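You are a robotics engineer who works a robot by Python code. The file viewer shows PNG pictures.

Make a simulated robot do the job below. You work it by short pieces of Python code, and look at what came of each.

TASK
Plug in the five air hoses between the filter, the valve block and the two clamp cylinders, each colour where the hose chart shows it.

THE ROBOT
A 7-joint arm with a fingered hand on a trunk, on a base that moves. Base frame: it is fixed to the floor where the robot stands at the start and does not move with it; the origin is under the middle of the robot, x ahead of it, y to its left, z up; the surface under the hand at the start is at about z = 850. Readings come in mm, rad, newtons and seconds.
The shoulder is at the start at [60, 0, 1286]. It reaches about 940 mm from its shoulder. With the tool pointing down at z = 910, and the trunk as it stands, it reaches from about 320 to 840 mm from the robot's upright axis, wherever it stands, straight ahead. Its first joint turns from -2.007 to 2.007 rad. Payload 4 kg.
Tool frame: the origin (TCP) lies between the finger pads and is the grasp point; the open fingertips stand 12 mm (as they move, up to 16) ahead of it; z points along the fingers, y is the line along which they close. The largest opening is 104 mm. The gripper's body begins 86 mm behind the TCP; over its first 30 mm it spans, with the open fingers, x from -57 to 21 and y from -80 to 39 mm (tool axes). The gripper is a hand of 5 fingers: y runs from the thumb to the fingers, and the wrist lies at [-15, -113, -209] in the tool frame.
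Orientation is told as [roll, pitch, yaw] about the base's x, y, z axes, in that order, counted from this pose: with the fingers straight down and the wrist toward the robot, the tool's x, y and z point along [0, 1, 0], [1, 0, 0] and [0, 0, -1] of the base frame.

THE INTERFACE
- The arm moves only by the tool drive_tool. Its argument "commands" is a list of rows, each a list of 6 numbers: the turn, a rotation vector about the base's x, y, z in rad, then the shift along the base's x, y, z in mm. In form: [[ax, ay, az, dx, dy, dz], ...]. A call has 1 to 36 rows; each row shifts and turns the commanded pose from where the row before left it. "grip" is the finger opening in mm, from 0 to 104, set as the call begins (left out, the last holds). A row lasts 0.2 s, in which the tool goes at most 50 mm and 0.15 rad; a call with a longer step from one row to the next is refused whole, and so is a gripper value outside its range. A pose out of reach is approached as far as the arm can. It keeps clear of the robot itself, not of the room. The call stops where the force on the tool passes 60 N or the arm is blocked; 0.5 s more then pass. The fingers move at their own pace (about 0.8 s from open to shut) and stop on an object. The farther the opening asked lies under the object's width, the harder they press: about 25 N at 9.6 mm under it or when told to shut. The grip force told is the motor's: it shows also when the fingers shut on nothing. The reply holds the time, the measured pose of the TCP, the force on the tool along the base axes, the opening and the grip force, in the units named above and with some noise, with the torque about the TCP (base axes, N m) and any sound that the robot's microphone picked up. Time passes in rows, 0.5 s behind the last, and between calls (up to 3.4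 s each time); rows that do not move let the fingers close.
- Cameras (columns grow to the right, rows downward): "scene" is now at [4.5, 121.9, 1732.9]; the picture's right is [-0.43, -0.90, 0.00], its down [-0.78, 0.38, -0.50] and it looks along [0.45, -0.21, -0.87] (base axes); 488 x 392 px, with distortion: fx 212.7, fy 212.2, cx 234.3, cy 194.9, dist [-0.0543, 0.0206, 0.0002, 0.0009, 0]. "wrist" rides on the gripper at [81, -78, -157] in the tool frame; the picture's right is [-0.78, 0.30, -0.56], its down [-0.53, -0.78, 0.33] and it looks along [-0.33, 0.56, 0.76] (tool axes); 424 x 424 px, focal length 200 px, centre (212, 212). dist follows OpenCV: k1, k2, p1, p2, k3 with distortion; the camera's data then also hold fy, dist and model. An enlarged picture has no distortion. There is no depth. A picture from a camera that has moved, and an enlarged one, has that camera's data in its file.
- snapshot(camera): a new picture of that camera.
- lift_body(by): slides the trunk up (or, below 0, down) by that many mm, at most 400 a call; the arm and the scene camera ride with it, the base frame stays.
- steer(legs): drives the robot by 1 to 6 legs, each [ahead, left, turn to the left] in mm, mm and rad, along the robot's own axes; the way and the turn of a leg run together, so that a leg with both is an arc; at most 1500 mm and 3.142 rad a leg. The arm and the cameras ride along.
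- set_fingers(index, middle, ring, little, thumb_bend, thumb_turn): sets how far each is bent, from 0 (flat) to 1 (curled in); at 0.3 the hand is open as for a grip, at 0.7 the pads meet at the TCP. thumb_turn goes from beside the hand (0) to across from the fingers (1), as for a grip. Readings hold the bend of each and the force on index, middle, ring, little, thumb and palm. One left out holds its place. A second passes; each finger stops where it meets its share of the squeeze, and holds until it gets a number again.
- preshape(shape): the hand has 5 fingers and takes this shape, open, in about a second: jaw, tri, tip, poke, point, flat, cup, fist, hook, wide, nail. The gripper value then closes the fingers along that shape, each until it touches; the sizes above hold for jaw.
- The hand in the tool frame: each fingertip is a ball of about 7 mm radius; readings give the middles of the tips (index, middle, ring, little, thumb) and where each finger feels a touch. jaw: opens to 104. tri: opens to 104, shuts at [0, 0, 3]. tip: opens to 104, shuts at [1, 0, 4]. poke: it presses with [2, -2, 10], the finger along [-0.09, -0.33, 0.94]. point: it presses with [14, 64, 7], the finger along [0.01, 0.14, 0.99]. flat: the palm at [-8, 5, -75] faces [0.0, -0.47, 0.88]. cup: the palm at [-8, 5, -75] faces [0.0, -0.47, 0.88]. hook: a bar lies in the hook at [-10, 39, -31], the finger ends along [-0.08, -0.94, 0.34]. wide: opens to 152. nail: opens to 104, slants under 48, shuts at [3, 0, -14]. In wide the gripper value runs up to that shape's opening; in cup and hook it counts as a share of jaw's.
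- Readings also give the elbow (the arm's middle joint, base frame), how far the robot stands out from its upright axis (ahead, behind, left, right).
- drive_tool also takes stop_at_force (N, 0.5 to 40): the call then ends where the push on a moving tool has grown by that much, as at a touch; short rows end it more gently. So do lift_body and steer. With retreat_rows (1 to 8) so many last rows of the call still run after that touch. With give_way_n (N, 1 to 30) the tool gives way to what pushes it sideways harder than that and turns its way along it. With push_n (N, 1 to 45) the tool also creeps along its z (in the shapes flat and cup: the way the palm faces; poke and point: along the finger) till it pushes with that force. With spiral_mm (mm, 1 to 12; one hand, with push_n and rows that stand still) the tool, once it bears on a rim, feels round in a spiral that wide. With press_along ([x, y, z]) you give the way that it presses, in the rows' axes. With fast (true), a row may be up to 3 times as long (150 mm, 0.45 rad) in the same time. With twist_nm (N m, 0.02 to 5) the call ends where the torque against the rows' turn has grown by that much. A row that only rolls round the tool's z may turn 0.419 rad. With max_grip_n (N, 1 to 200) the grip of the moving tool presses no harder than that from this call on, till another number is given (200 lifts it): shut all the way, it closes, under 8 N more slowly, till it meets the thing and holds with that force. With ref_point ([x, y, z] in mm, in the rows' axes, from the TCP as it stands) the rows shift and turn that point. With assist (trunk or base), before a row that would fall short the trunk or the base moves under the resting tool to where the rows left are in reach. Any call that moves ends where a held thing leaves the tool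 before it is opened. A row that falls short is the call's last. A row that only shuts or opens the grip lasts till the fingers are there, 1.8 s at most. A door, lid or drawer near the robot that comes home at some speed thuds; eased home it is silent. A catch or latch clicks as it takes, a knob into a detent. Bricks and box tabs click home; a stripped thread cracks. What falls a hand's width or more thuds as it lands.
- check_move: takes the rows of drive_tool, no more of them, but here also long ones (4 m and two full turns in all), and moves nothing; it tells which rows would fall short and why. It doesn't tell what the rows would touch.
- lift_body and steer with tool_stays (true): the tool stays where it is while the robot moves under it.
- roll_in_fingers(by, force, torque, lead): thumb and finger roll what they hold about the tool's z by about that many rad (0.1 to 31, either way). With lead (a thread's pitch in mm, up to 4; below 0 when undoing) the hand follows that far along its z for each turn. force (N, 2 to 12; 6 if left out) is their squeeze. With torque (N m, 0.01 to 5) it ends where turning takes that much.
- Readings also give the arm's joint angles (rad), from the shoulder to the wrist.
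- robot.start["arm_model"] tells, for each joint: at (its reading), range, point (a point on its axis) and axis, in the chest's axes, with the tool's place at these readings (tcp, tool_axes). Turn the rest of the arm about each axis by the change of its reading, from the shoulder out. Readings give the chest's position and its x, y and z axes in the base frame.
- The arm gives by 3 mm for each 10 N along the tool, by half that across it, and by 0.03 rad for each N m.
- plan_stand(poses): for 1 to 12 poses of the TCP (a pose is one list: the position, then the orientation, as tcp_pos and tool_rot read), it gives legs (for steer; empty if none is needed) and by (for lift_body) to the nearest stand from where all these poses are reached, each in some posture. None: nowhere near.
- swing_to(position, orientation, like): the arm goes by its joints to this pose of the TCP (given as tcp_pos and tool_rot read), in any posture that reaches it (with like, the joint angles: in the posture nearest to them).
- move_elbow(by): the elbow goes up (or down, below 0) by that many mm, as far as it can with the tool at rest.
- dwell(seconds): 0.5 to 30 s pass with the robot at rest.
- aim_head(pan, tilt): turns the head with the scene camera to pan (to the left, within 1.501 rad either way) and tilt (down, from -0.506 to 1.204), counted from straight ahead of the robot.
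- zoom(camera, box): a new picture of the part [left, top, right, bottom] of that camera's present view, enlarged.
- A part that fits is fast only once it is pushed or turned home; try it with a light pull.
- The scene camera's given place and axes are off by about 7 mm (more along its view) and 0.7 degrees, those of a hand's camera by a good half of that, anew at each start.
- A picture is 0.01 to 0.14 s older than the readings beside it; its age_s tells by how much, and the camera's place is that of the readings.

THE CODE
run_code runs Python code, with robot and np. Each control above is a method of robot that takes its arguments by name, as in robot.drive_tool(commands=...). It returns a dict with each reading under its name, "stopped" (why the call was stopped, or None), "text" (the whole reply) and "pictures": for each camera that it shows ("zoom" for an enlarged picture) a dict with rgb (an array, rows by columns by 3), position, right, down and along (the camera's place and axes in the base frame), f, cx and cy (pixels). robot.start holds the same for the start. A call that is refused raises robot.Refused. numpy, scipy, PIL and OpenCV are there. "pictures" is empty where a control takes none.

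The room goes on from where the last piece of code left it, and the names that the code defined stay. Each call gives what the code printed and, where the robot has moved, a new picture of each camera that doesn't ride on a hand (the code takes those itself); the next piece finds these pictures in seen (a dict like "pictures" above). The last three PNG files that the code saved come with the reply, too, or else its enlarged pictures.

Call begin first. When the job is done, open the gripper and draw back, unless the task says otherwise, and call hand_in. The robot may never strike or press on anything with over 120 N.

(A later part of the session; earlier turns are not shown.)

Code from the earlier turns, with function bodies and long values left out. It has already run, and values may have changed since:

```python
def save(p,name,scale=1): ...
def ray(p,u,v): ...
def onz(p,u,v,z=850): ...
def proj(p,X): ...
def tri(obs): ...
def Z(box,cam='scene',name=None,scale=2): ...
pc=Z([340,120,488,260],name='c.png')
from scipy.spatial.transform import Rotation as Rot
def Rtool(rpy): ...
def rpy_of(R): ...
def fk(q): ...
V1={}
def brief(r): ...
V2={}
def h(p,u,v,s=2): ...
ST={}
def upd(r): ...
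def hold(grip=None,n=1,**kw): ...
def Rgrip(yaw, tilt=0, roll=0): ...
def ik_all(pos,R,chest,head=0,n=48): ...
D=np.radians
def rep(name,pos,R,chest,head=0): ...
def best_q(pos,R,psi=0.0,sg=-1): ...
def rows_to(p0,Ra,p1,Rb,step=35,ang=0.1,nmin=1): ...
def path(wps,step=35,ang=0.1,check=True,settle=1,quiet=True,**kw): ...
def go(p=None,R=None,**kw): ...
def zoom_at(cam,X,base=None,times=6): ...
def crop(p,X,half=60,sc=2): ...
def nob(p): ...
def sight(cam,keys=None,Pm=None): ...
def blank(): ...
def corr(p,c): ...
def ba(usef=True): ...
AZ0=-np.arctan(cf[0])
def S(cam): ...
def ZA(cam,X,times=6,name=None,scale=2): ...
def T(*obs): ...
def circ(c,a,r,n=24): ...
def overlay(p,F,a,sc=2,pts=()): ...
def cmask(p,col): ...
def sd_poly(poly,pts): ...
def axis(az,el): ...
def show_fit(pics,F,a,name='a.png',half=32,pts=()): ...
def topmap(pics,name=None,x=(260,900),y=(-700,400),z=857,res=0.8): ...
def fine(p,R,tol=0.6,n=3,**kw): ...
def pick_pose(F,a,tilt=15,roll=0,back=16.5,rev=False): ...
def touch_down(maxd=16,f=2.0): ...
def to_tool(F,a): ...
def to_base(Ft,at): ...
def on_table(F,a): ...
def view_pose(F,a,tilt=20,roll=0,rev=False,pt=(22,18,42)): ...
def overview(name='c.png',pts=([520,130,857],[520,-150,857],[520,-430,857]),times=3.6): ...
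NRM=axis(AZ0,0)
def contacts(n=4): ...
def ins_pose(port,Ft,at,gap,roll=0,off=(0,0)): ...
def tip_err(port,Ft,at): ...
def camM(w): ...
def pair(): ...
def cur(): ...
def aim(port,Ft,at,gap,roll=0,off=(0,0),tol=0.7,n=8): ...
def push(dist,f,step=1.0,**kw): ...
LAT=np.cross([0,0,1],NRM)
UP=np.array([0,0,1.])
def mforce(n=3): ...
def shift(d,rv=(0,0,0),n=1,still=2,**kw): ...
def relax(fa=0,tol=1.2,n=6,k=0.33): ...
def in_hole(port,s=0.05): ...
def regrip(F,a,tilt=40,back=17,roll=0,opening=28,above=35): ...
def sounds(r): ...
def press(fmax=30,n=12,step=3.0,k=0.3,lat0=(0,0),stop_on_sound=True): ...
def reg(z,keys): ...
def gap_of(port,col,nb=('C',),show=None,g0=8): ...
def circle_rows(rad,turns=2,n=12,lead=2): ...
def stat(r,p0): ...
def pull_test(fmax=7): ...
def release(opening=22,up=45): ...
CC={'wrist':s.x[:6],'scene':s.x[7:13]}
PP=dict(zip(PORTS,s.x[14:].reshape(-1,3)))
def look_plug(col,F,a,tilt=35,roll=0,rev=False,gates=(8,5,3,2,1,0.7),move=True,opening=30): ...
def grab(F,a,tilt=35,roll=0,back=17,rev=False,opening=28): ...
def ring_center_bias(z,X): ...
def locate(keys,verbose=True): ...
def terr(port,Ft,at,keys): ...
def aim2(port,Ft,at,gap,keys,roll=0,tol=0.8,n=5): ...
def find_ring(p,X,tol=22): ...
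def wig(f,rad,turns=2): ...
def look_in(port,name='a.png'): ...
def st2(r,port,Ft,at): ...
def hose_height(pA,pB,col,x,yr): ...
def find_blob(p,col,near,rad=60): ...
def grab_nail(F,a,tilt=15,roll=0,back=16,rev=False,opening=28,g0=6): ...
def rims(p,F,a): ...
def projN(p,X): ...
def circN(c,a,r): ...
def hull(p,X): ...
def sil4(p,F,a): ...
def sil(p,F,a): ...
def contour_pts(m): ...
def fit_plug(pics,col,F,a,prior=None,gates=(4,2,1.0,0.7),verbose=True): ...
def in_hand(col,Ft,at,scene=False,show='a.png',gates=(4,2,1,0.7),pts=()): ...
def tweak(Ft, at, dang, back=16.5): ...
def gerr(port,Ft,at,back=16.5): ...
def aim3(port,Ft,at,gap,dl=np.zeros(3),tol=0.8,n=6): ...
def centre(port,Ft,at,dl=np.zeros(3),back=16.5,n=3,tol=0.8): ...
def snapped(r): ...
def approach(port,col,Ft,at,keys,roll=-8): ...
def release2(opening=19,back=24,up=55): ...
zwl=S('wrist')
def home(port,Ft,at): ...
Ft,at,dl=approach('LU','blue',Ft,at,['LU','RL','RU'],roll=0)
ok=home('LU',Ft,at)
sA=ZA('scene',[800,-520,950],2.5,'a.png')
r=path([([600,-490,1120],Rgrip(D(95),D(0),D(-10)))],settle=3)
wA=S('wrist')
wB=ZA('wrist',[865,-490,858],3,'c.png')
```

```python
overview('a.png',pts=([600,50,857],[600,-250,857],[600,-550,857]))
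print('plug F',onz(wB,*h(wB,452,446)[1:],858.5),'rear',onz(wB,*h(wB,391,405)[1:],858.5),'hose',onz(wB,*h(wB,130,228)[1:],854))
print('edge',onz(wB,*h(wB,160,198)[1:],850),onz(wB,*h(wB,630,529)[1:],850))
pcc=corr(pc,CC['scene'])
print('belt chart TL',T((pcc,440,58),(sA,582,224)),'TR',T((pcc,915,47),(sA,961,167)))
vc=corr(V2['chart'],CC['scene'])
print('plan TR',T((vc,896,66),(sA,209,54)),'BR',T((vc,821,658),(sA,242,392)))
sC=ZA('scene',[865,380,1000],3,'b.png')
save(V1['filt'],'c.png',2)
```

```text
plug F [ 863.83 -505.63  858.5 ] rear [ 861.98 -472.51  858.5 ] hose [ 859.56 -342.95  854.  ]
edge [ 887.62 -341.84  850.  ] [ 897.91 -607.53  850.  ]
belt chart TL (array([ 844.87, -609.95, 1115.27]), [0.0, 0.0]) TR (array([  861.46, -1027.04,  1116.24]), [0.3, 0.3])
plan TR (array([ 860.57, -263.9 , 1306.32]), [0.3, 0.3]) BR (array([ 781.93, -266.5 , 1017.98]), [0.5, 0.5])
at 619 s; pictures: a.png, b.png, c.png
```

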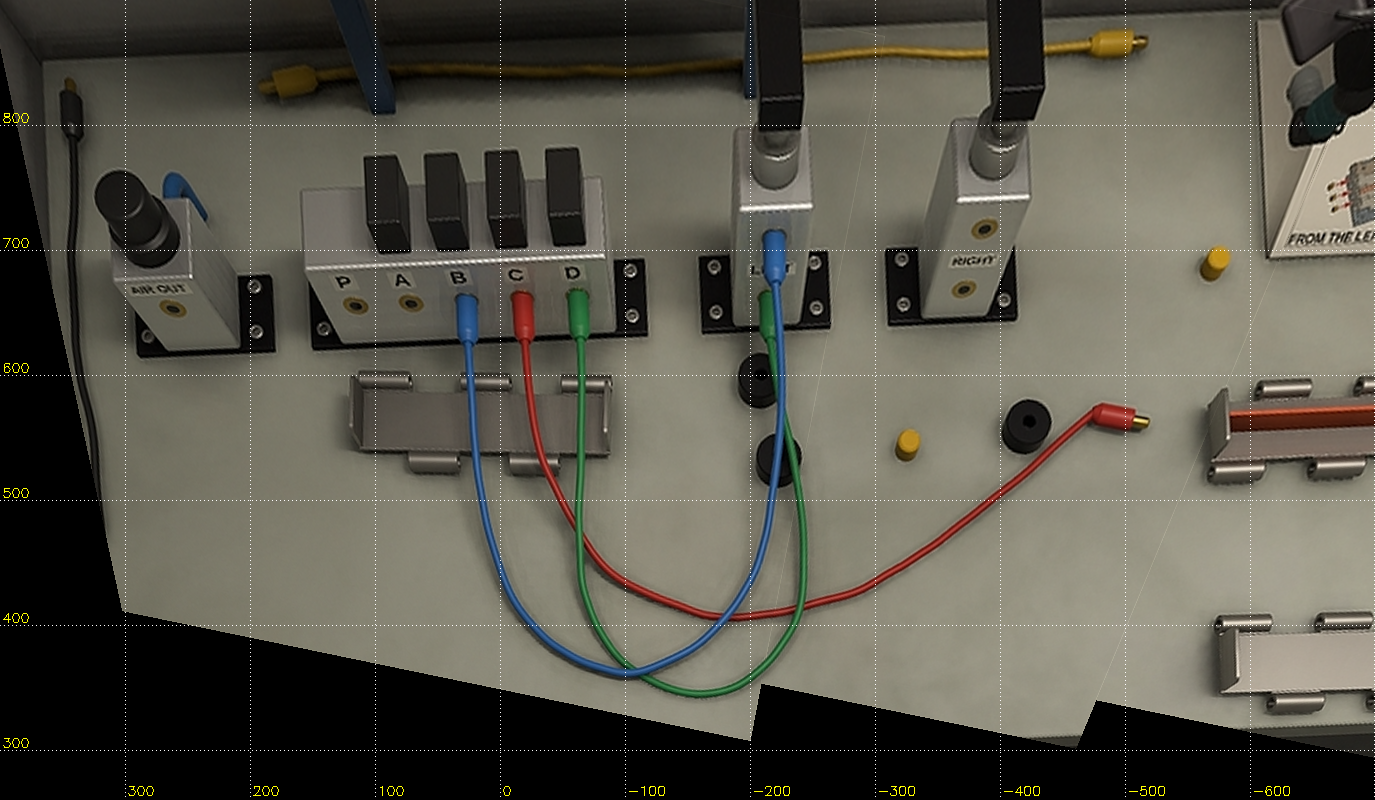

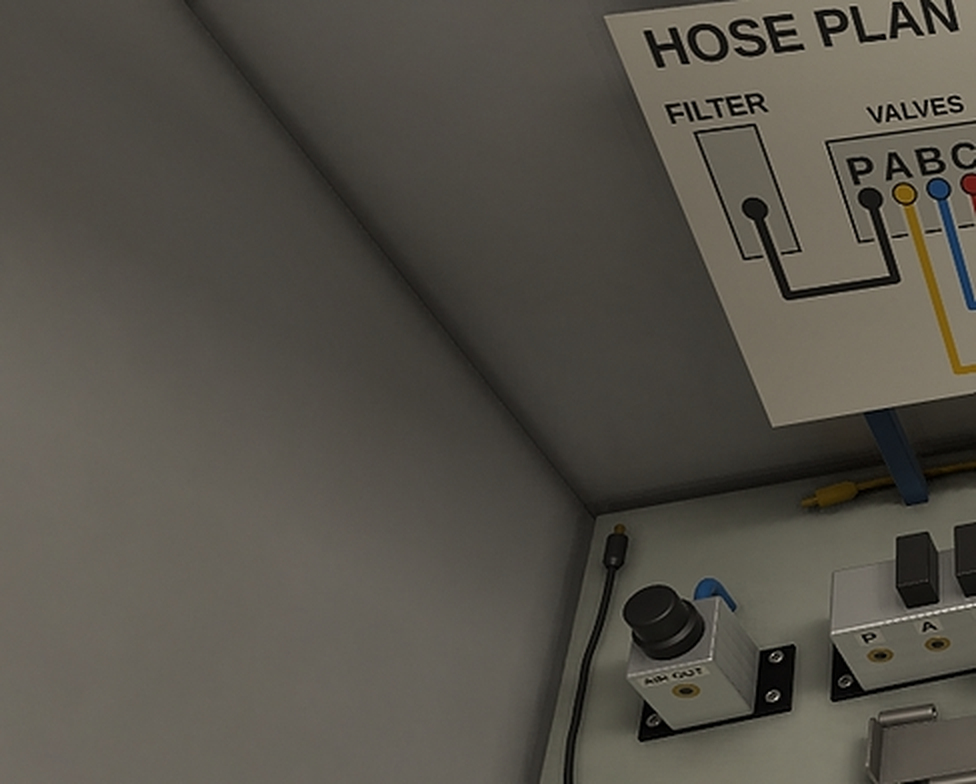

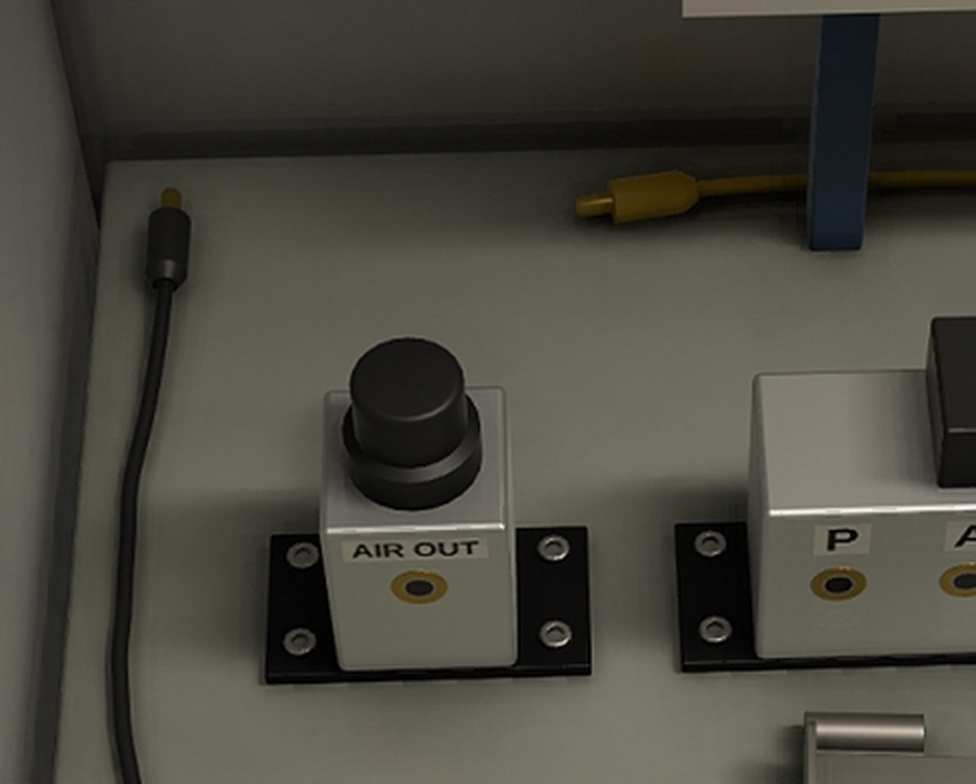

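```python
vf=corr(V1['filt'],CC['scene']); vf2=corr(V2['filt'],CC['scene'])
L=[(sC,(186,0)),(sC,(590,510)),(vf,(50,0)),(vf,(97,195)),(vf2,(22,0)),(vf2,(125,310)),(zwl,(281,0)),(zwl,(264,225))]
A=[];b=[]
for p,(u,v) in L:
    o,d=ray(*h(p,u,v)); n=np.array([-d[1],d[0]]); n/=np.linalg.norm(n); A.append(n); b.append(n@o[:2])
X=np.linalg.lstsq(np.array(A),np.array(b),rcond=None)[0]; print(X,np.array(A)@X-b)
print('table corner',onz(*h(sC,596,517),850),onz(*h(vf,107,162),850))
WC=X
def backwall(y): return WC[0]+(WC[1]-y)*np.tan(AZ0)
def leftwall(x): return WC[1]-(WC[0]-x)*np.tan(AZ0)
print(backwall(-490),leftwall(620),leftwall(350))
```

```text
[867.93 379.88] [-0.08  0.3  -1.6   0.45 -1.27 -0.26 -1.83  4.28]
table corner [856.46 371.25 850.  ] [856.58 369.94 850.  ]
901.7015401587686 370.2579211592127 359.7765718464219
at 619 s; pictures: none, as the robot has not moved
```

```python
ch=np.array(ST['chest position']); hd=ST['robot x, y, heading'][2]
def rep2(name,pos,R,chest):
    s=[x for x in ik_all(pos,R,np.array(chest,float),hd,36) if abs(x[0])<0.4 and x[2][1]>0]
    print(name,'none' if not s else '')
    for x in s:
        if abs(x[0])<0.05 or abs(abs(x[0])-0.35)<0.02: print('   psi %.2f m %.2f'%(x[0],x[1]),x[2],np.round(x[3]))
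rep2('start',[640,-480,1100],Rgrip(D(92),D(12),D(-8)),ch)
rep2('drag',[824,-480,860],Rgrip(D(92),D(12),D(-8)),ch)
rep2('grab',[810,-490,845],Rgrip(D(75),D(10),D(0)),ch)
rep2('up1',[780,-490,1150],Rgrip(D(75),D(10),D(0)),ch+[0,0,180])
rep2('up2',[680,-490,1560],Rgrip(D(75),D(10),D(0)),ch+[0,0,180])
rep2('up2b',[680,-490,1560],Rgrip(D(90),D(0),D(-40)),ch+[0,0,180])
rep2('mid',[430,-350,1600],Rgrip(D(90),D(0),D(-30)),ch+[0,0,180])
```

```text
start 
   psi -0.35 m 0.96 [ 0.11  0.67 -0.58  1.69  1.52  0.85 -1.58] [ 324. -331. 1499.]
   psi -0.35 m 0.96 [ 0.11  0.67 -0.58  1.69 -1.63 -0.85  1.57] [ 324. -331. 1499.]
   psi 0.00 m 0.91 [ 0.54  0.6   0.    1.69  1.22  0.59 -1.5 ] [ 276. -407. 1514.]
   psi 0.00 m 0.91 [ 0.54  0.6   0.    1.69 -1.92 -0.59  1.64] [ 276. -407. 1514.]
   psi 0.35 m 0.96 [ 0.96  0.67  0.58  1.69  0.7   0.37 -1.18] [ 232. -485. 1499.]
   psi 0.35 m 0.42 [ 0.96  0.67  0.58  1.69 -2.44 -0.37  1.97] [ 232. -485. 1499.]
drag 
   psi -0.35 m 0.72 [ 0.26  1.5  -0.34  0.75  1.53  0.63 -1.36] [ 445. -396. 1251.]
   psi -0.35 m 0.72 [ 0.26  1.5  -0.34  0.75 -1.61 -0.63  1.78] [ 445. -396. 1251.]
   psi 0.00 m 0.72 [ 0.38  1.48  0.    0.75  1.16  0.5  -1.31] [ 430. -438. 1258.]
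   psi 0.00 m 0.72 [ 0.38  1.48  0.    0.75 -1.99 -0.5   1.84] [ 430. -438. 1258.]
   psi 0.35 m 0.72 [ 0.51  1.5   0.34  0.75  0.67  0.4  -1.13] [ 411. -478. 1251.]
   psi 0.35 m 0.39 [ 0.51  1.5   0.34  0.75 -2.47 -0.4   2.02] [ 411. -478. 1251.]
grab 
   psi -0.35 m 0.80 [ 0.19  1.46 -0.34  0.84  1.23  0.41 -0.86] [ 448. -374. 1265.]
   psi -0.35 m 0.72 [ 0.19  1.46 -0.34  0.84 -1.91 -0.41  2.28] [ 448. -374. 1265.]
   psi 0.00 m 0.80 [ 0.33  1.43  0.    0.84  0.69  0.29 -0.63] [ 434. -421. 1273.]
   psi 0.00 m 0.41 [ 0.33  1.43  0.    0.84 -2.45 -0.29  2.52] [ 434. -421. 1273.]
   psi 0.35 m 0.80 [ 0.47  1.46  0.34  0.84 -0.12  0.25 -0.12] [ 416. -466. 1265.]
up1 
   psi -0.35 m 1.11 [ 0.14  1.12 -0.39  1.14  1.2   0.48 -0.87] [ 420. -352. 1556.]
   psi -0.35 m 0.73 [ 0.14  1.12 -0.39  1.14 -1.94 -0.48  2.27] [ 420. -352. 1556.]
   psi 0.00 m 1.11 [ 0.35  1.09  0.    1.14  0.64  0.33 -0.58] [ 398. -414. 1568.]
   psi 0.00 m 0.36 [ 0.35  1.09  0.    1.14 -2.5  -0.33  2.56] [ 398. -414. 1568.]
   psi 0.35 m 1.11 [ 0.56  1.12  0.39  1.14 -0.23  0.29  0.02] [ 374. -474. 1556.]
up2 
   psi -0.35 m 0.80 [ 0.05  0.49 -0.64  1.02  0.65  1.15 -0.33] [ 271. -315. 1715.]
   psi -0.35 m 0.19 [ 0.05  0.49 -0.64  1.02 -2.49 -1.15  2.81] [ 271. -315. 1715.]
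   psi 0.00 m 0.75 [ 0.42  0.43  0.    1.02  0.27  1.07 -0.16] [ 241. -366. 1723.]
   psi 0.35 m 0.80 [ 0.79  0.49  0.64  1.02 -0.13  1.06  0.03] [ 222. -422. 1715.]
up2b 
   psi -0.35 m 0.66 [-0.35  0.34 -1.07  1.67  1.81  0.76 -1.7 ] [ 218. -266. 1735.]
   psi -0.35 m 0.66 [-0.35  0.34 -1.07  1.67 -1.33 -0.76  1.44] [ 218. -266. 1735.]
   psi 0.00 m 0.51 [ 0.51  0.2   0.    1.67  1.63  0.5  -1.77] [ 167. -339. 1748.]
   psi 0.00 m 0.51 [ 0.51  0.2   0.    1.67 -1.51 -0.5   1.38] [ 167. -339. 1748.]
   psi 0.35 m 0.59 [ 1.37  0.34  1.07  1.67  1.34  0.25 -1.7 ] [ 131. -420. 1735.]
   psi 0.35 m 0.59 [ 1.37  0.34  1.07  1.67 -1.8  -0.25  1.44] [ 131. -420. 1735.]
mid none
at 619 s; pictures: none, as the robot has not moved
```

```python
def swing(pos,R,psi=0.0,sg=-1,do=True):
    b=best_q(pos,R,psi,sg); q1=np.array(ST['joint angles']); Rc=Rot.from_euler('z',ST['robot x, y, heading'][2]).as_matrix(); c=np.array(ST['chest position'])
    print(b[2],b[3],'path',[np.round(Rc@fk(q1+(b[2]-q1)*s)[0]+c).tolist() for s in np.linspace(0,1,6)])
    if do:
        r=upd(robot.swing_to(position=[float(x) for x in pos],orientation=list(map(float,rpy_of(R))),like=list(map(float,b[2])))); brief(r); return r
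Ry=Rgrip(D(92),D(12),D(-8))
go([590,-490,1190],None)
swing([600,-490,1190],Ry,0,+1)
r=upd(robot.preshape(shape='tip')); r=hold(104,5); print(r['fingertips'])
r=path([([740,-485,1120],Ry),([800,-480,1000],Ry)],step=20,settle=2); brief(r)
save(S('wrist'),'a.png',2)
```

```text
off by 4.0 0.002
t:620.5 | stopped:None | tcp_pos:[588.9, -490.5, 1188.2] | tool_rot:[-0.001, -0.179, 0.082] | force:[-0.6, 0.2, -1.1] | ft_torque:[0.0, -0.01, 0.01] | width:23.4 | grip_force:0.1 | finger forces:[0.0, 0.1, 0.0, 0.0, 0.1, 0.1] | joint angles:[1.58, 0.967, 1.59, 1.848, 1.983, -0.616, -2.901] | elbow:[99.1, -592.6, 1425.5] | robot x, y, heading:[47.9, -306.0, -0.007] | chest position:[48.0, -305.5, 1225.0]
  >> joints allow a turn about the tool's z of: [6.283, 0.0]
[ 0.6   0.38  0.    1.72  0.99  0.73 -1.26] [ 213.84 -380.01 1550.09] path [[588.0, -489.0, 1190.0], [632.0, -496.0, 1147.0], [657.0, -498.0, 1129.0], [661.0, -495.0, 1134.0], [642.0, -491.0, 1155.0], [600.0, -490.0, 1190.0]]
t:625.1 | stopped:None | tcp_pos:[600.3, -489.2, 1188.7] | tool_rot:[0.211, -0.137, 0.035] | force:[-0.7, -0.5, -0.6] | ft_torque:[-0.02, 0.03, 0.0] | width:23.4 | grip_force:0.1 | finger forces:[0.0, 0.0, 0.0, 0.0, 0.0, 0.0] | joint angles:[0.621, 0.375, 0.024, 1.723, 0.983, 0.721, -1.25] | elbow:[211.3, -381.1, 1549.7] | robot x, y, heading:[47.9, -306.0, -0.007] | chest position:[50.3, -305.4, 1224.4]
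[[-0.6, 58.5, 2.1], [-8.7, -4.4, -46.8], [-25.2, -7.4, -55.1], [-37.7, -9.2, -62.0], [0.6, -58.5, 2.2]]
t:630.8 | stopped:None | tcp_pos:[799.7, -480.0, 999.9] | tool_rot:[0.211, -0.137, 0.038] | force:[1.2, -0.2, -0.1] | ft_torque:[-0.02, -0.03, 0.02] | width:92.2 | grip_force:0.0 | finger forces:[0.0, 0.1, 0.0, 0.0, 0.0, 0.1] | joint angles:[0.435, 1.103, 0.07, 1.066, 0.983, 0.52, -1.18] | elbow:[388.6, -439.7, 1382.4] | robot x, y, heading:[47.9, -306.0, -0.007] | chest position:[50.0, -304.3, 1225.6]
  >> mean force: [0.59, 0.17, -0.58]
  >> joints allow a turn about the tool's z of: [1.92, -0.873]
at 631 s; pictures: scene, a.png
```

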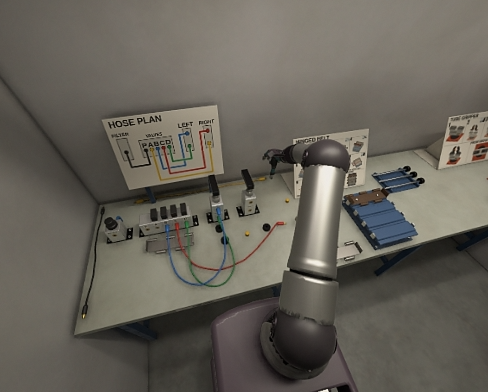

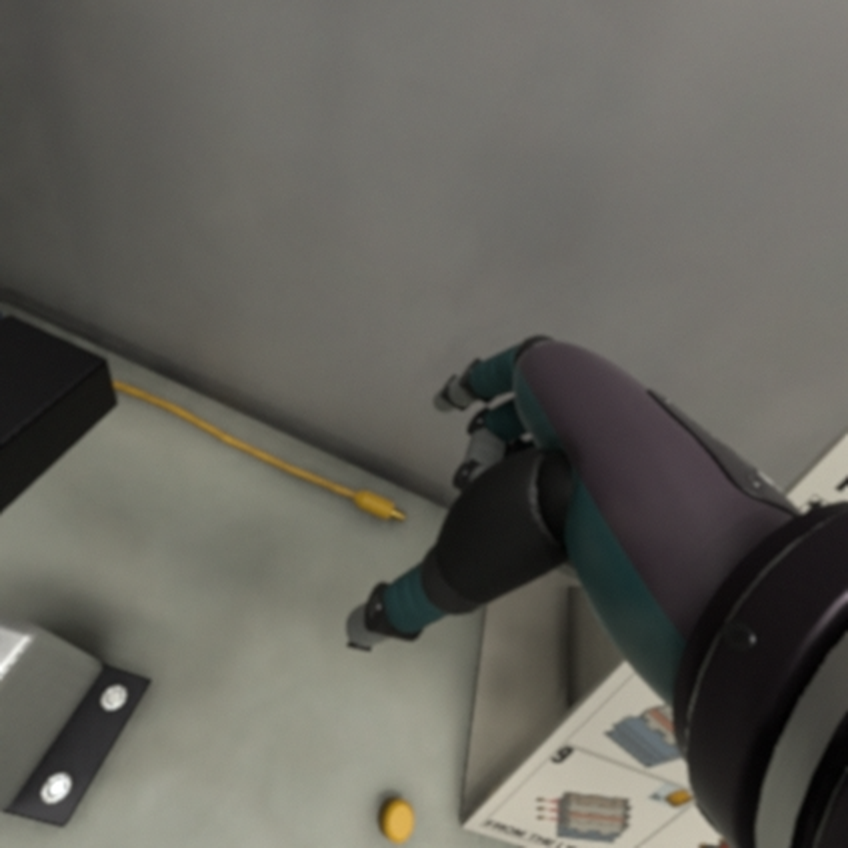

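```python
z=ZA('wrist',[863,-490,858],4)
Fy,ay=fit_plug([z],'yellow',np.array([863.8,-505.6,859]),axis(D(-87),0.03),prior=on_table,gates=(6,4,2,1,0.7))
Ry=Rgrip(D(92),D(12),D(1)); IDX=np.array([-0.5,58.3,2.2])
tgt=Fy-ay*27+NRM*19.5; tgt[2]=859; p=tgt-Ry@IDX; print(tgt,p)
go(p+[-15,0,90],Ry,step=15)
r=go(p+[0,0,30],Ry,step=4,stop_at_force=3)
fine(p+[0,0,22],Ry,tol=1.0)
z=ZA('wrist',tgt,3); save(overlay(z,Fy,ay,2,[tgt,cur()[0]+cur()[1]@IDX]),'a.png'); save(S('wrist'),'b.png',2); brief(ST|{'text':''})
```

```text
fit F [ 863.1 -502.6  859.2] az -88.5 el 2.2 n [270] rms [0.21]
[ 881.9  -474.87  859.  ] [ 823.68 -476.87  862.27]
t:642.5 | stopped:None | tcp_pos:[826.3, -477.3, 886.3] | tool_rot:[0.211, 0.01, 0.04] | force:[0.1, 0.5, 0.6] | ft_torque:[0.01, 0.03, 0.01] | width:92.2 | grip_force:0.1 | finger forces:[0.0, 0.0, 0.0, 0.0, 0.1, 0.1] | joint angles:[0.333, 1.457, -0.086, 0.644, 0.841, 0.646, -0.887] | elbow:[435.0, -421.7, 1266.0] | robot x, y, heading:[47.9, -306.0, -0.007] | chest position:[50.1, -304.2, 1225.5]
  >>
at 643 s; pictures: scene, a.png, b.png
```

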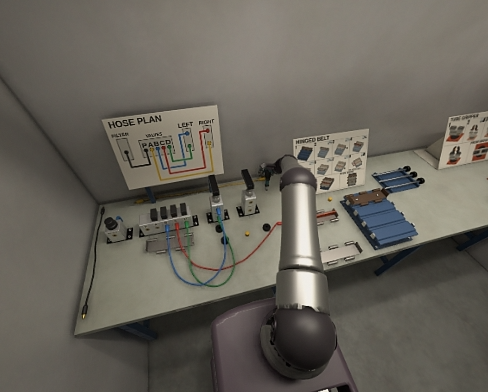

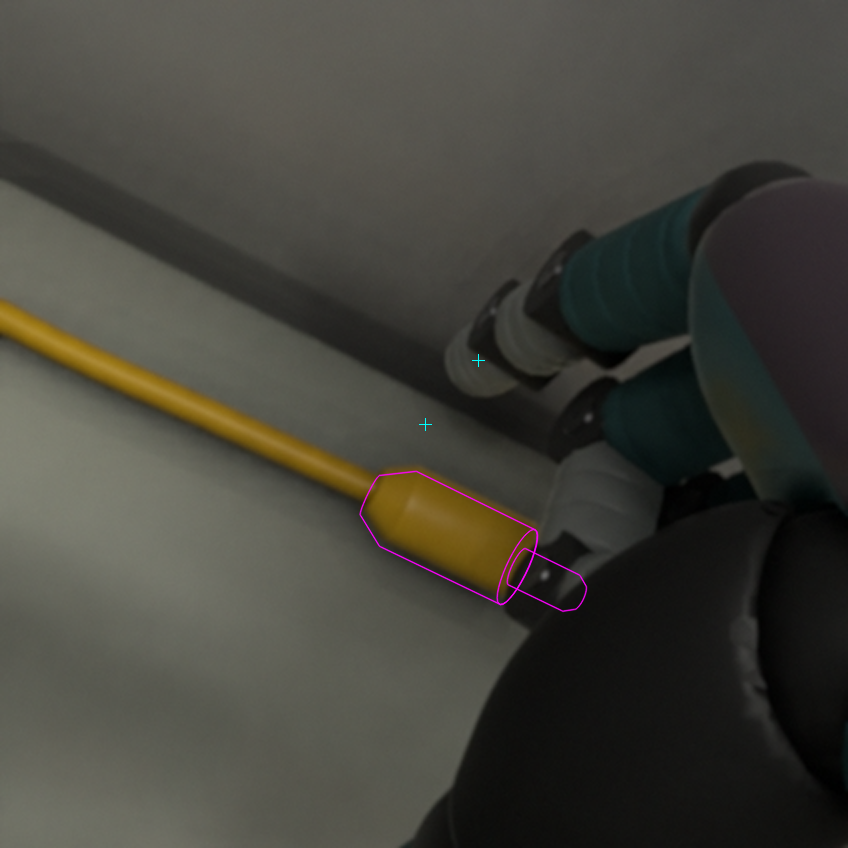

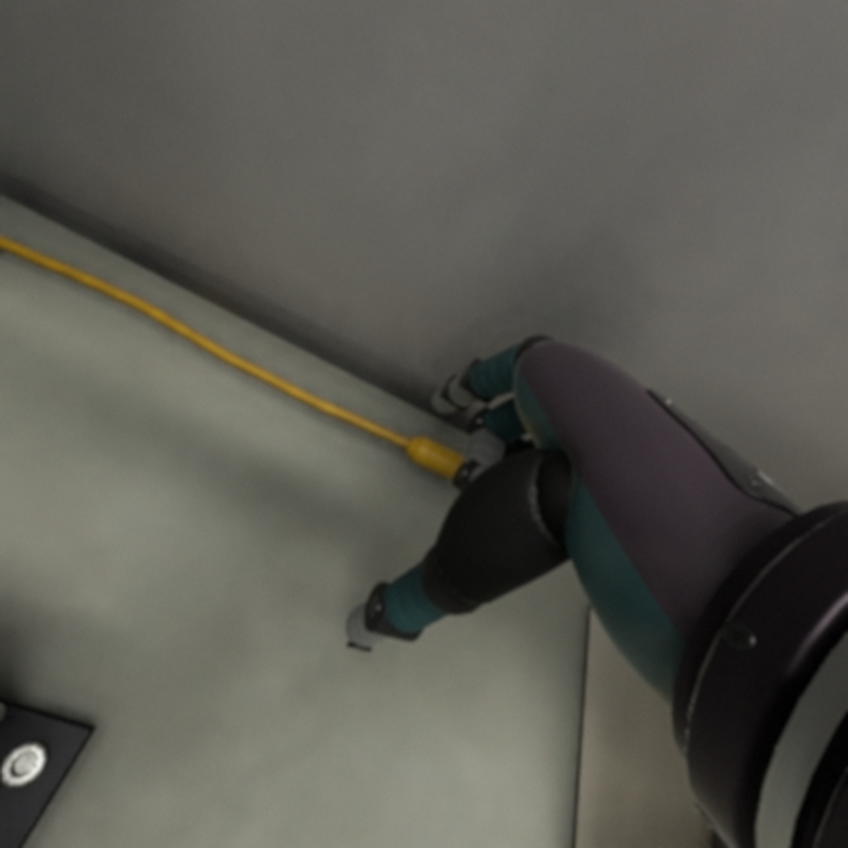

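```python
r=upd(robot.drive_tool(commands=[[0,0,0,0,0,-1.5]]*20,stop_at_force=2.5)); print(r['tcp_pos'],r.get('touch'),bool(r['stopped']))
shift([0,0,1.0])
ZA('wrist',tgt,3,'b.png')
r=push(-62,4,step=3)
print(cur()[0])
save(S('wrist'),'a.png',2)
```

```text
[825.5, -477.3, 859.1] [[-1.0, 58.1, 8.3], None, None, None, [-1.2, -60.2, 9.2]] True
push -62 free [2.5, 0.7, 4.1] [0.03, -0.2, 0.02] w 93.0 0.0 [[-2.7, 51.5, 10.0], None, None, None, None] []
[ 762.48 -480.04  859.9 ]
at 656 s; pictures: scene, b.png, a.png
```

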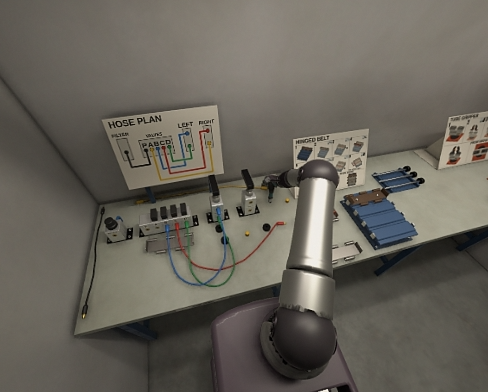

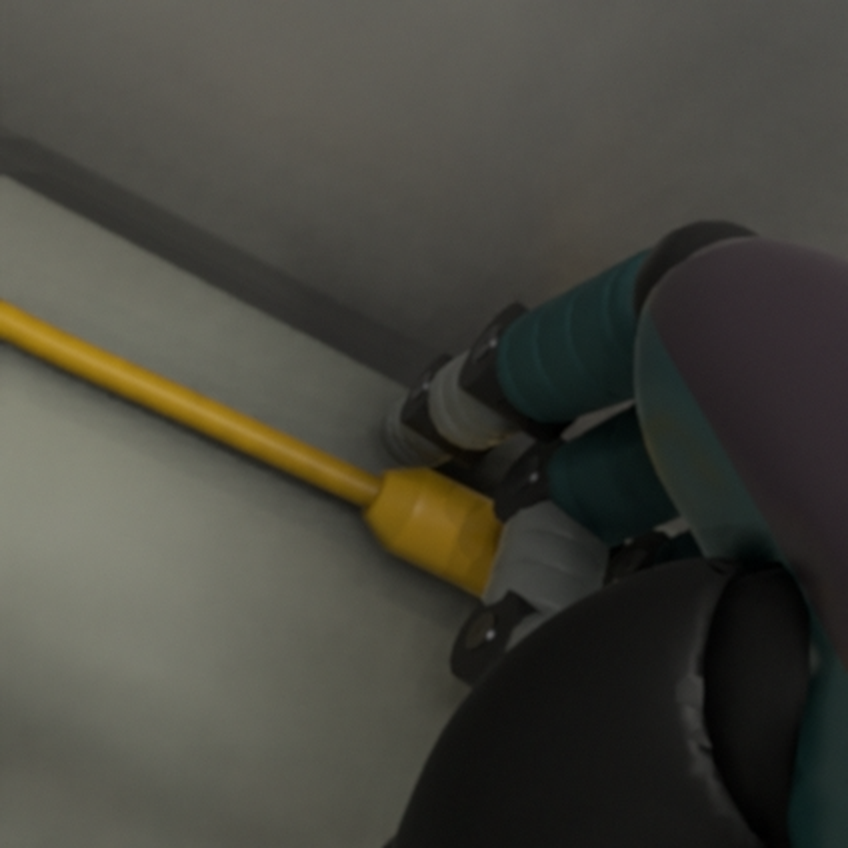

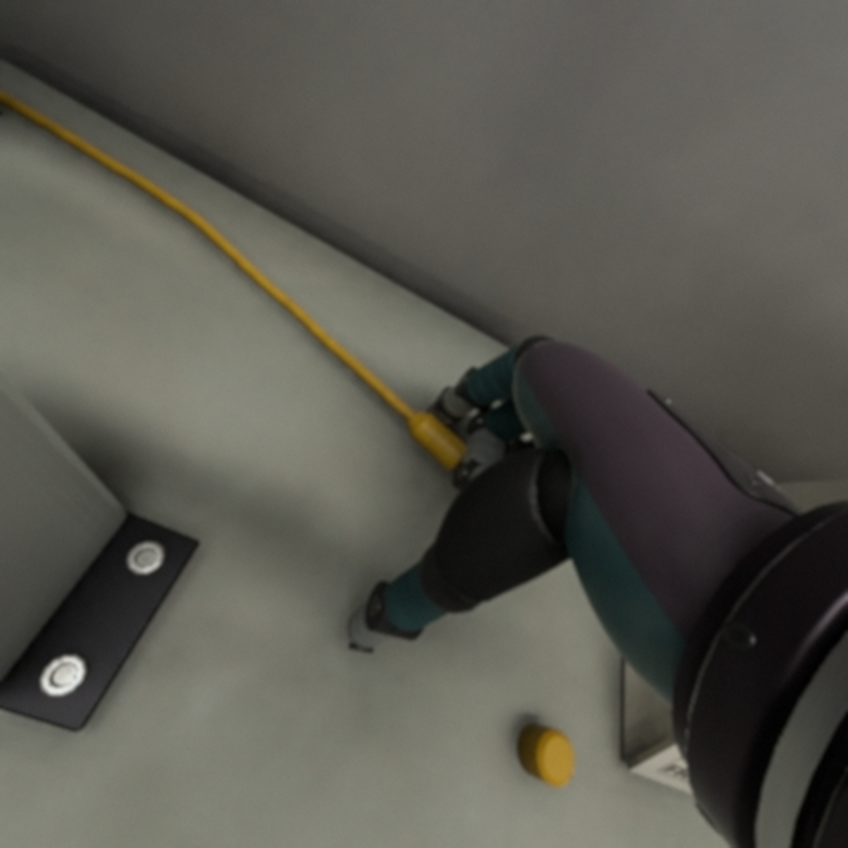

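```python
shift([2,0,3]); p,R=cur(); go(p+[10,-15,75],R,step=10,grip=104)
r=upd(robot.preshape(shape='nail')); r=hold(28,4)
go([775,-525,915],Rgrip(D(85),D(10)),settle=3)
z=ZA('wrist',[808,-485,858],3)
C=find_blob(z,'brass',None); print(C)
Fy,ay=fit_plug([z],'yellow',C+axis(D(-105),0)*14,axis(D(-105),0.03),prior=on_table,gates=(8,6,4,2,1,0.7)); show_fit([z],Fy,ay,half=45)
```

```text
[ 798.22 -481.46  858.5 ]
fit F [ 793.6 -495.8  859.4] az -107.9 el 2.7 n [304] rms [0.21]
at 666 s; pictures: scene, a.png
```

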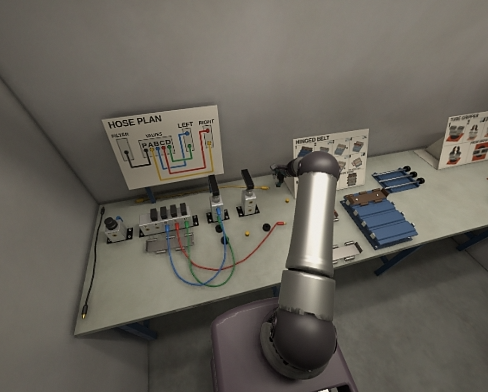

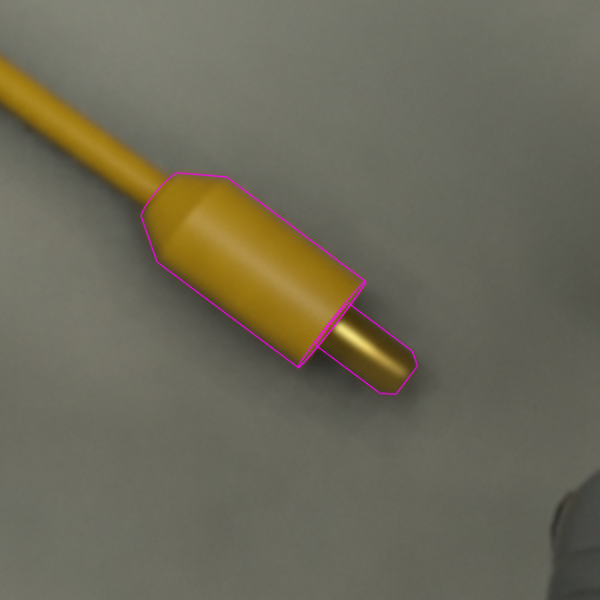

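```python
Ft,at=grab_nail(Fy,ay,tilt=20,back=14,rev=True,opening=27)
r=hold(0,5,max_grip_n=200); print(r['width'],r['grip_force'],r.get('touch'),r['stopped'])
ZA('wrist',cur()[0]+[0,0,15],3,'a.png')
p,R=cur(); r=go(p+[0,-5,100],R,step=10,settle=3); brief(r)
save(S('wrist'),'b.png',2)
```

```text
touch z [797.6, -481.3, 844.2] mid z 859.4231041817413 [None, None, None, None, [-3.0, -24.1, -7.3]] True
closed [797.7, -481.9, 844.0] 11.4 6.1 [[2.8, 7.6, -13.9], None, None, None, [2.6, -10.6, -13.6]] [3.4, 11.8, -13.7] [3.2, -14.1, -15.0]
lifted 11.0 6.2 [[2.4, 7.5, -13.9], None, None, None, [2.5, -9.3, -14.2]] None
8.1 25.1 [[3.5, 7.0, -14.5], None, None, None, [2.7, -8.5, -14.9]] None
t:680.1 | stopped:None | tcp_pos:[798.4, -488.8, 956.1] | tool_rot:[0.342, -0.005, -0.317] | force:[-0.4, 0.4, -0.4] | ft_torque:[0.0, -0.02, 0.01] | width:8.1 | grip_force:25.2 | finger forces:[22.4, 0.0, 0.1, 0.1, 22.5, 0.1] | joint angles:[0.379, 1.161, -0.003, 1.073, 0.944, 0.398, -0.747] | elbow:[403.7, -427.9, 1365.9] | robot x, y, heading:[47.9, -306.0, -0.007] | chest position:[50.9, -305.4, 1225.4]
  >> mean force: [-0.14, 0.32, -0.14]
  >> touch: [[3.4, 6.7, -14.1], -, -, -, [3.5, -8.6, -14.7]]
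  >> joints allow a turn about the tool's z of: [1.396, -1.047]
at 680 s; pictures: scene, a.png, b.png
```

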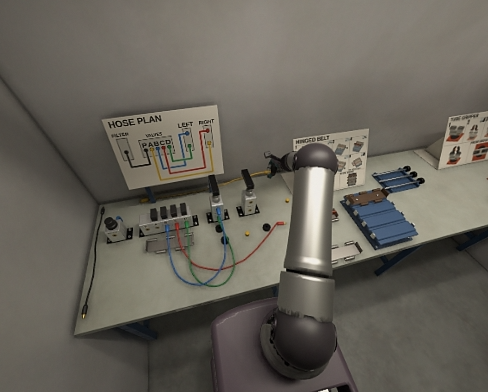

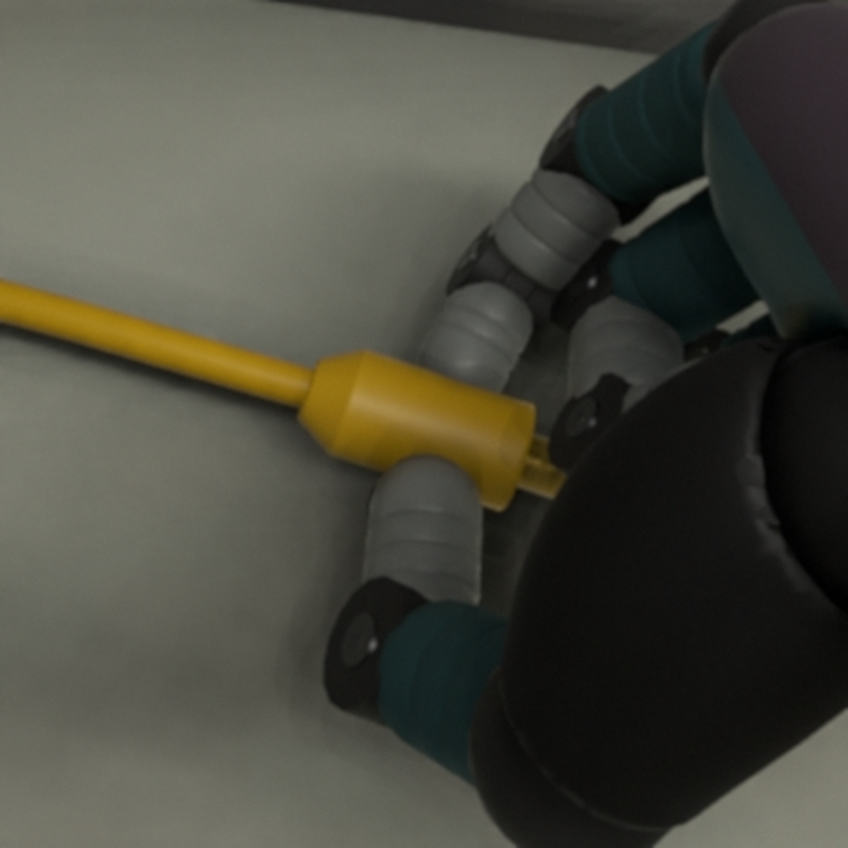

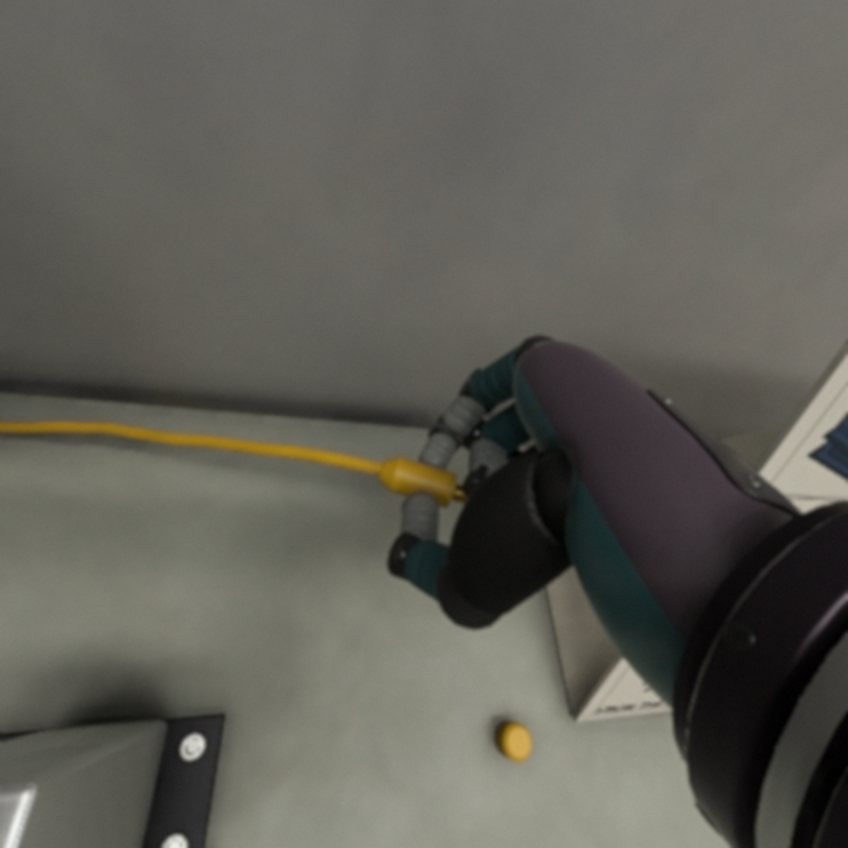

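```python
r=go([812,-490,1080],Rgrip(D(80),D(0)),step=5,ang=0.02,stop_at_force=4); brief(r)
ZA('scene',[840,-120,900],2.4,'a.png')
r=upd(robot.lift_body(by=170,stop_at_force=4)); brief(r)
ZA('scene',[840,-200,950],2.2,'b.png')
```

```text
t:685.8 | stopped:None | tcp_pos:[813.7, -490.9, 1081.1] | tool_rot:[0.0, -0.001, -0.173] | force:[-0.2, 0.3, -0.6] | ft_torque:[-0.01, 0.0, 0.01] | width:8.1 | grip_force:25.0 | finger forces:[21.8, 0.1, 0.0, 0.1, 21.7, 0.0] | joint angles:[0.108, 1.009, -0.398, 0.974, 0.667, 0.613, -0.489] | elbow:[402.7, -340.8, 1410.3] | robot x, y, heading:[47.9, -306.0, -0.007] | chest position:[51.0, -305.0, 1225.3]
  >> touch: [[4.1, 8.1, -13.8], -, -, -, [4.3, -8.6, -15.4]]
  >> joints allow a turn about the tool's z of: [1.396, -0.873]
t:697.4 | stopped:None | tcp_pos:[814.2, -490.0, 1249.9] | tool_rot:[0.002, -0.001, -0.173] | force:[-0.3, -0.6, -0.5] | ft_torque:[0.01, 0.0, 0.01] | width:8.1 | grip_force:24.7 | finger forces:[23.6, 0.1, 0.0, 0.0, 23.5, 0.0] | joint angles:[0.103, 1.007, -0.407, 0.974, 0.677, 0.616, -0.492] | elbow:[403.9, -337.6, 1578.1] | robot x, y, heading:[47.9, -306.0, -0.007] | chest position:[51.0, -305.5, 1393.1]
  >> touch: [[3.0, 7.0, -13.6], -, -, -, [3.3, -8.9, -14.3]]
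at 698 s; pictures: scene, a.png, b.png
```

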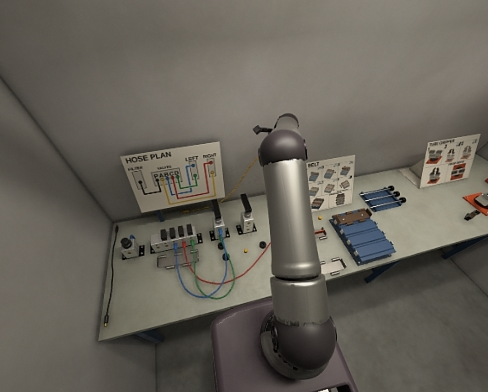

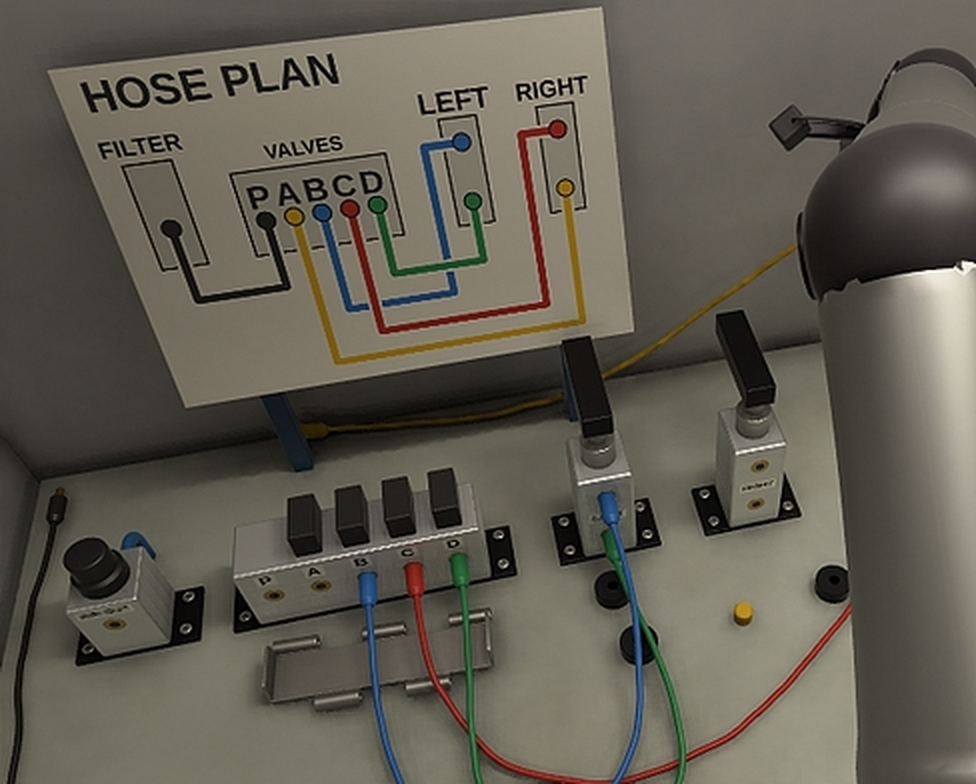

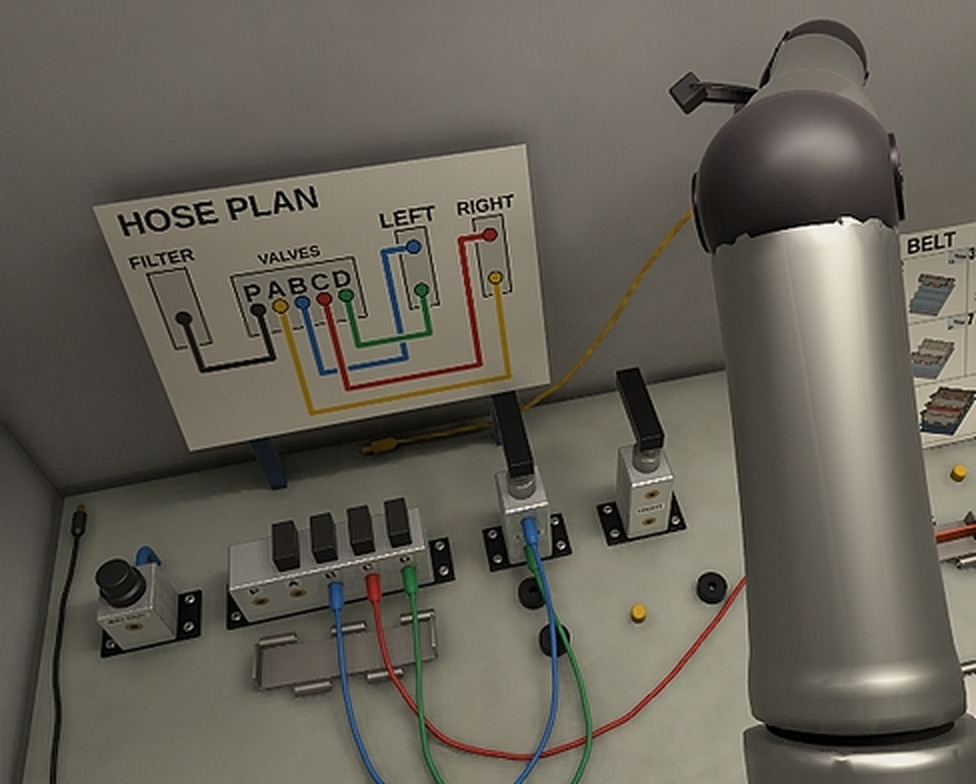

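```python
r=go([812,-500,1420],Rgrip(D(85),D(-10),D(-20)),step=5,ang=0.02,stop_at_force=4); brief(r)
ZA('scene',[840,-300,1000],2.0,'a.png')
r=go([790,-495,1550],Rgrip(D(88),D(-20),D(-35)),step=5,ang=0.02,stop_at_force=4); brief(r)
upd(robot.dwell(seconds=2))
ZA('scene',[820,-400,1050],1.8,'b.png'); save(S('wrist'),'c.png',2)
```

```text
off by 4.7 0.008
t:705.1 | stopped:None | tcp_pos:[813.5, -503.0, 1421.3] | tool_rot:[-0.172, -0.352, -0.098] | force:[0.4, 0.5, -0.8] | ft_torque:[-0.05, 0.01, -0.01] | width:8.1 | grip_force:24.8 | finger forces:[24.0, 0.0, 0.0, 0.1, 24.1, 0.1] | joint angles:[0.082, 0.675, -0.347, 1.18, 0.639, 0.344, -0.674] | elbow:[323.8, -325.1, 1667.3] | robot x, y, heading:[47.9, -306.0, -0.007] | chest position:[50.6, -305.4, 1393.1]
  >> touch: [[2.2, 7.2, -14.2], -, -, -, [2.4, -8.3, -15.2]]
  >> joints allow a turn about the tool's z of: [1.745, -1.222]
t:705.1 | stopped:None | tcp_pos:[813.5, -503.0, 1421.3] | tool_rot:[-0.172, -0.352, -0.098] | force:[0.4, 0.5, -0.8] | ft_torque:[-0.05, 0.01, -0.01] | width:8.1 | grip_force:24.8 | finger forces:[24.0, 0.0, 0.0, 0.1, 24.1, 0.1] | joint angles:[0.082, 0.675, -0.347, 1.18, 0.639, 0.344, -0.674] | elbow:[323.8, -325.1, 1667.3] | robot x, y, heading:[47.9, -306.0, -0.007] | chest position:[50.6, -305.4, 1393.1]
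  >> touch: [[2.2, 7.2, -14.2], -, -, -, [2.4, -8.3, -15.2]]
  >> joints allow a turn about the tool's z of: [1.745, -1.222]
t:711.8 | stopped:None | tcp_pos:[788.2, -493.8, 1549.4] | tool_rot:[-0.358, -0.613, -0.024] | force:[-1.4, 0.4, -0.8] | ft_torque:[0.0, -0.02, -0.01] | width:8.1 | grip_force:25.0 | finger forces:[23.9, 0.0, 0.0, 0.0, 24.5, 0.0] | joint angles:[0.007, 0.44, -0.353, 1.328, 0.567, 0.105, -0.726] | elbow:[255.7, -306.1, 1711.4] | robot x, y, heading:[47.9, -306.0, -0.007] | chest position:[49.9, -304.9, 1392.5]
  >> touch: [[3.0, 7.6, -14.4], -, -, -, [3.3, -9.4, -15.4]]
  >> joints allow a turn about the tool's z of: [1.92, -1.571]
at 714 s; pictures: scene, a.png, b.png, c.png
```

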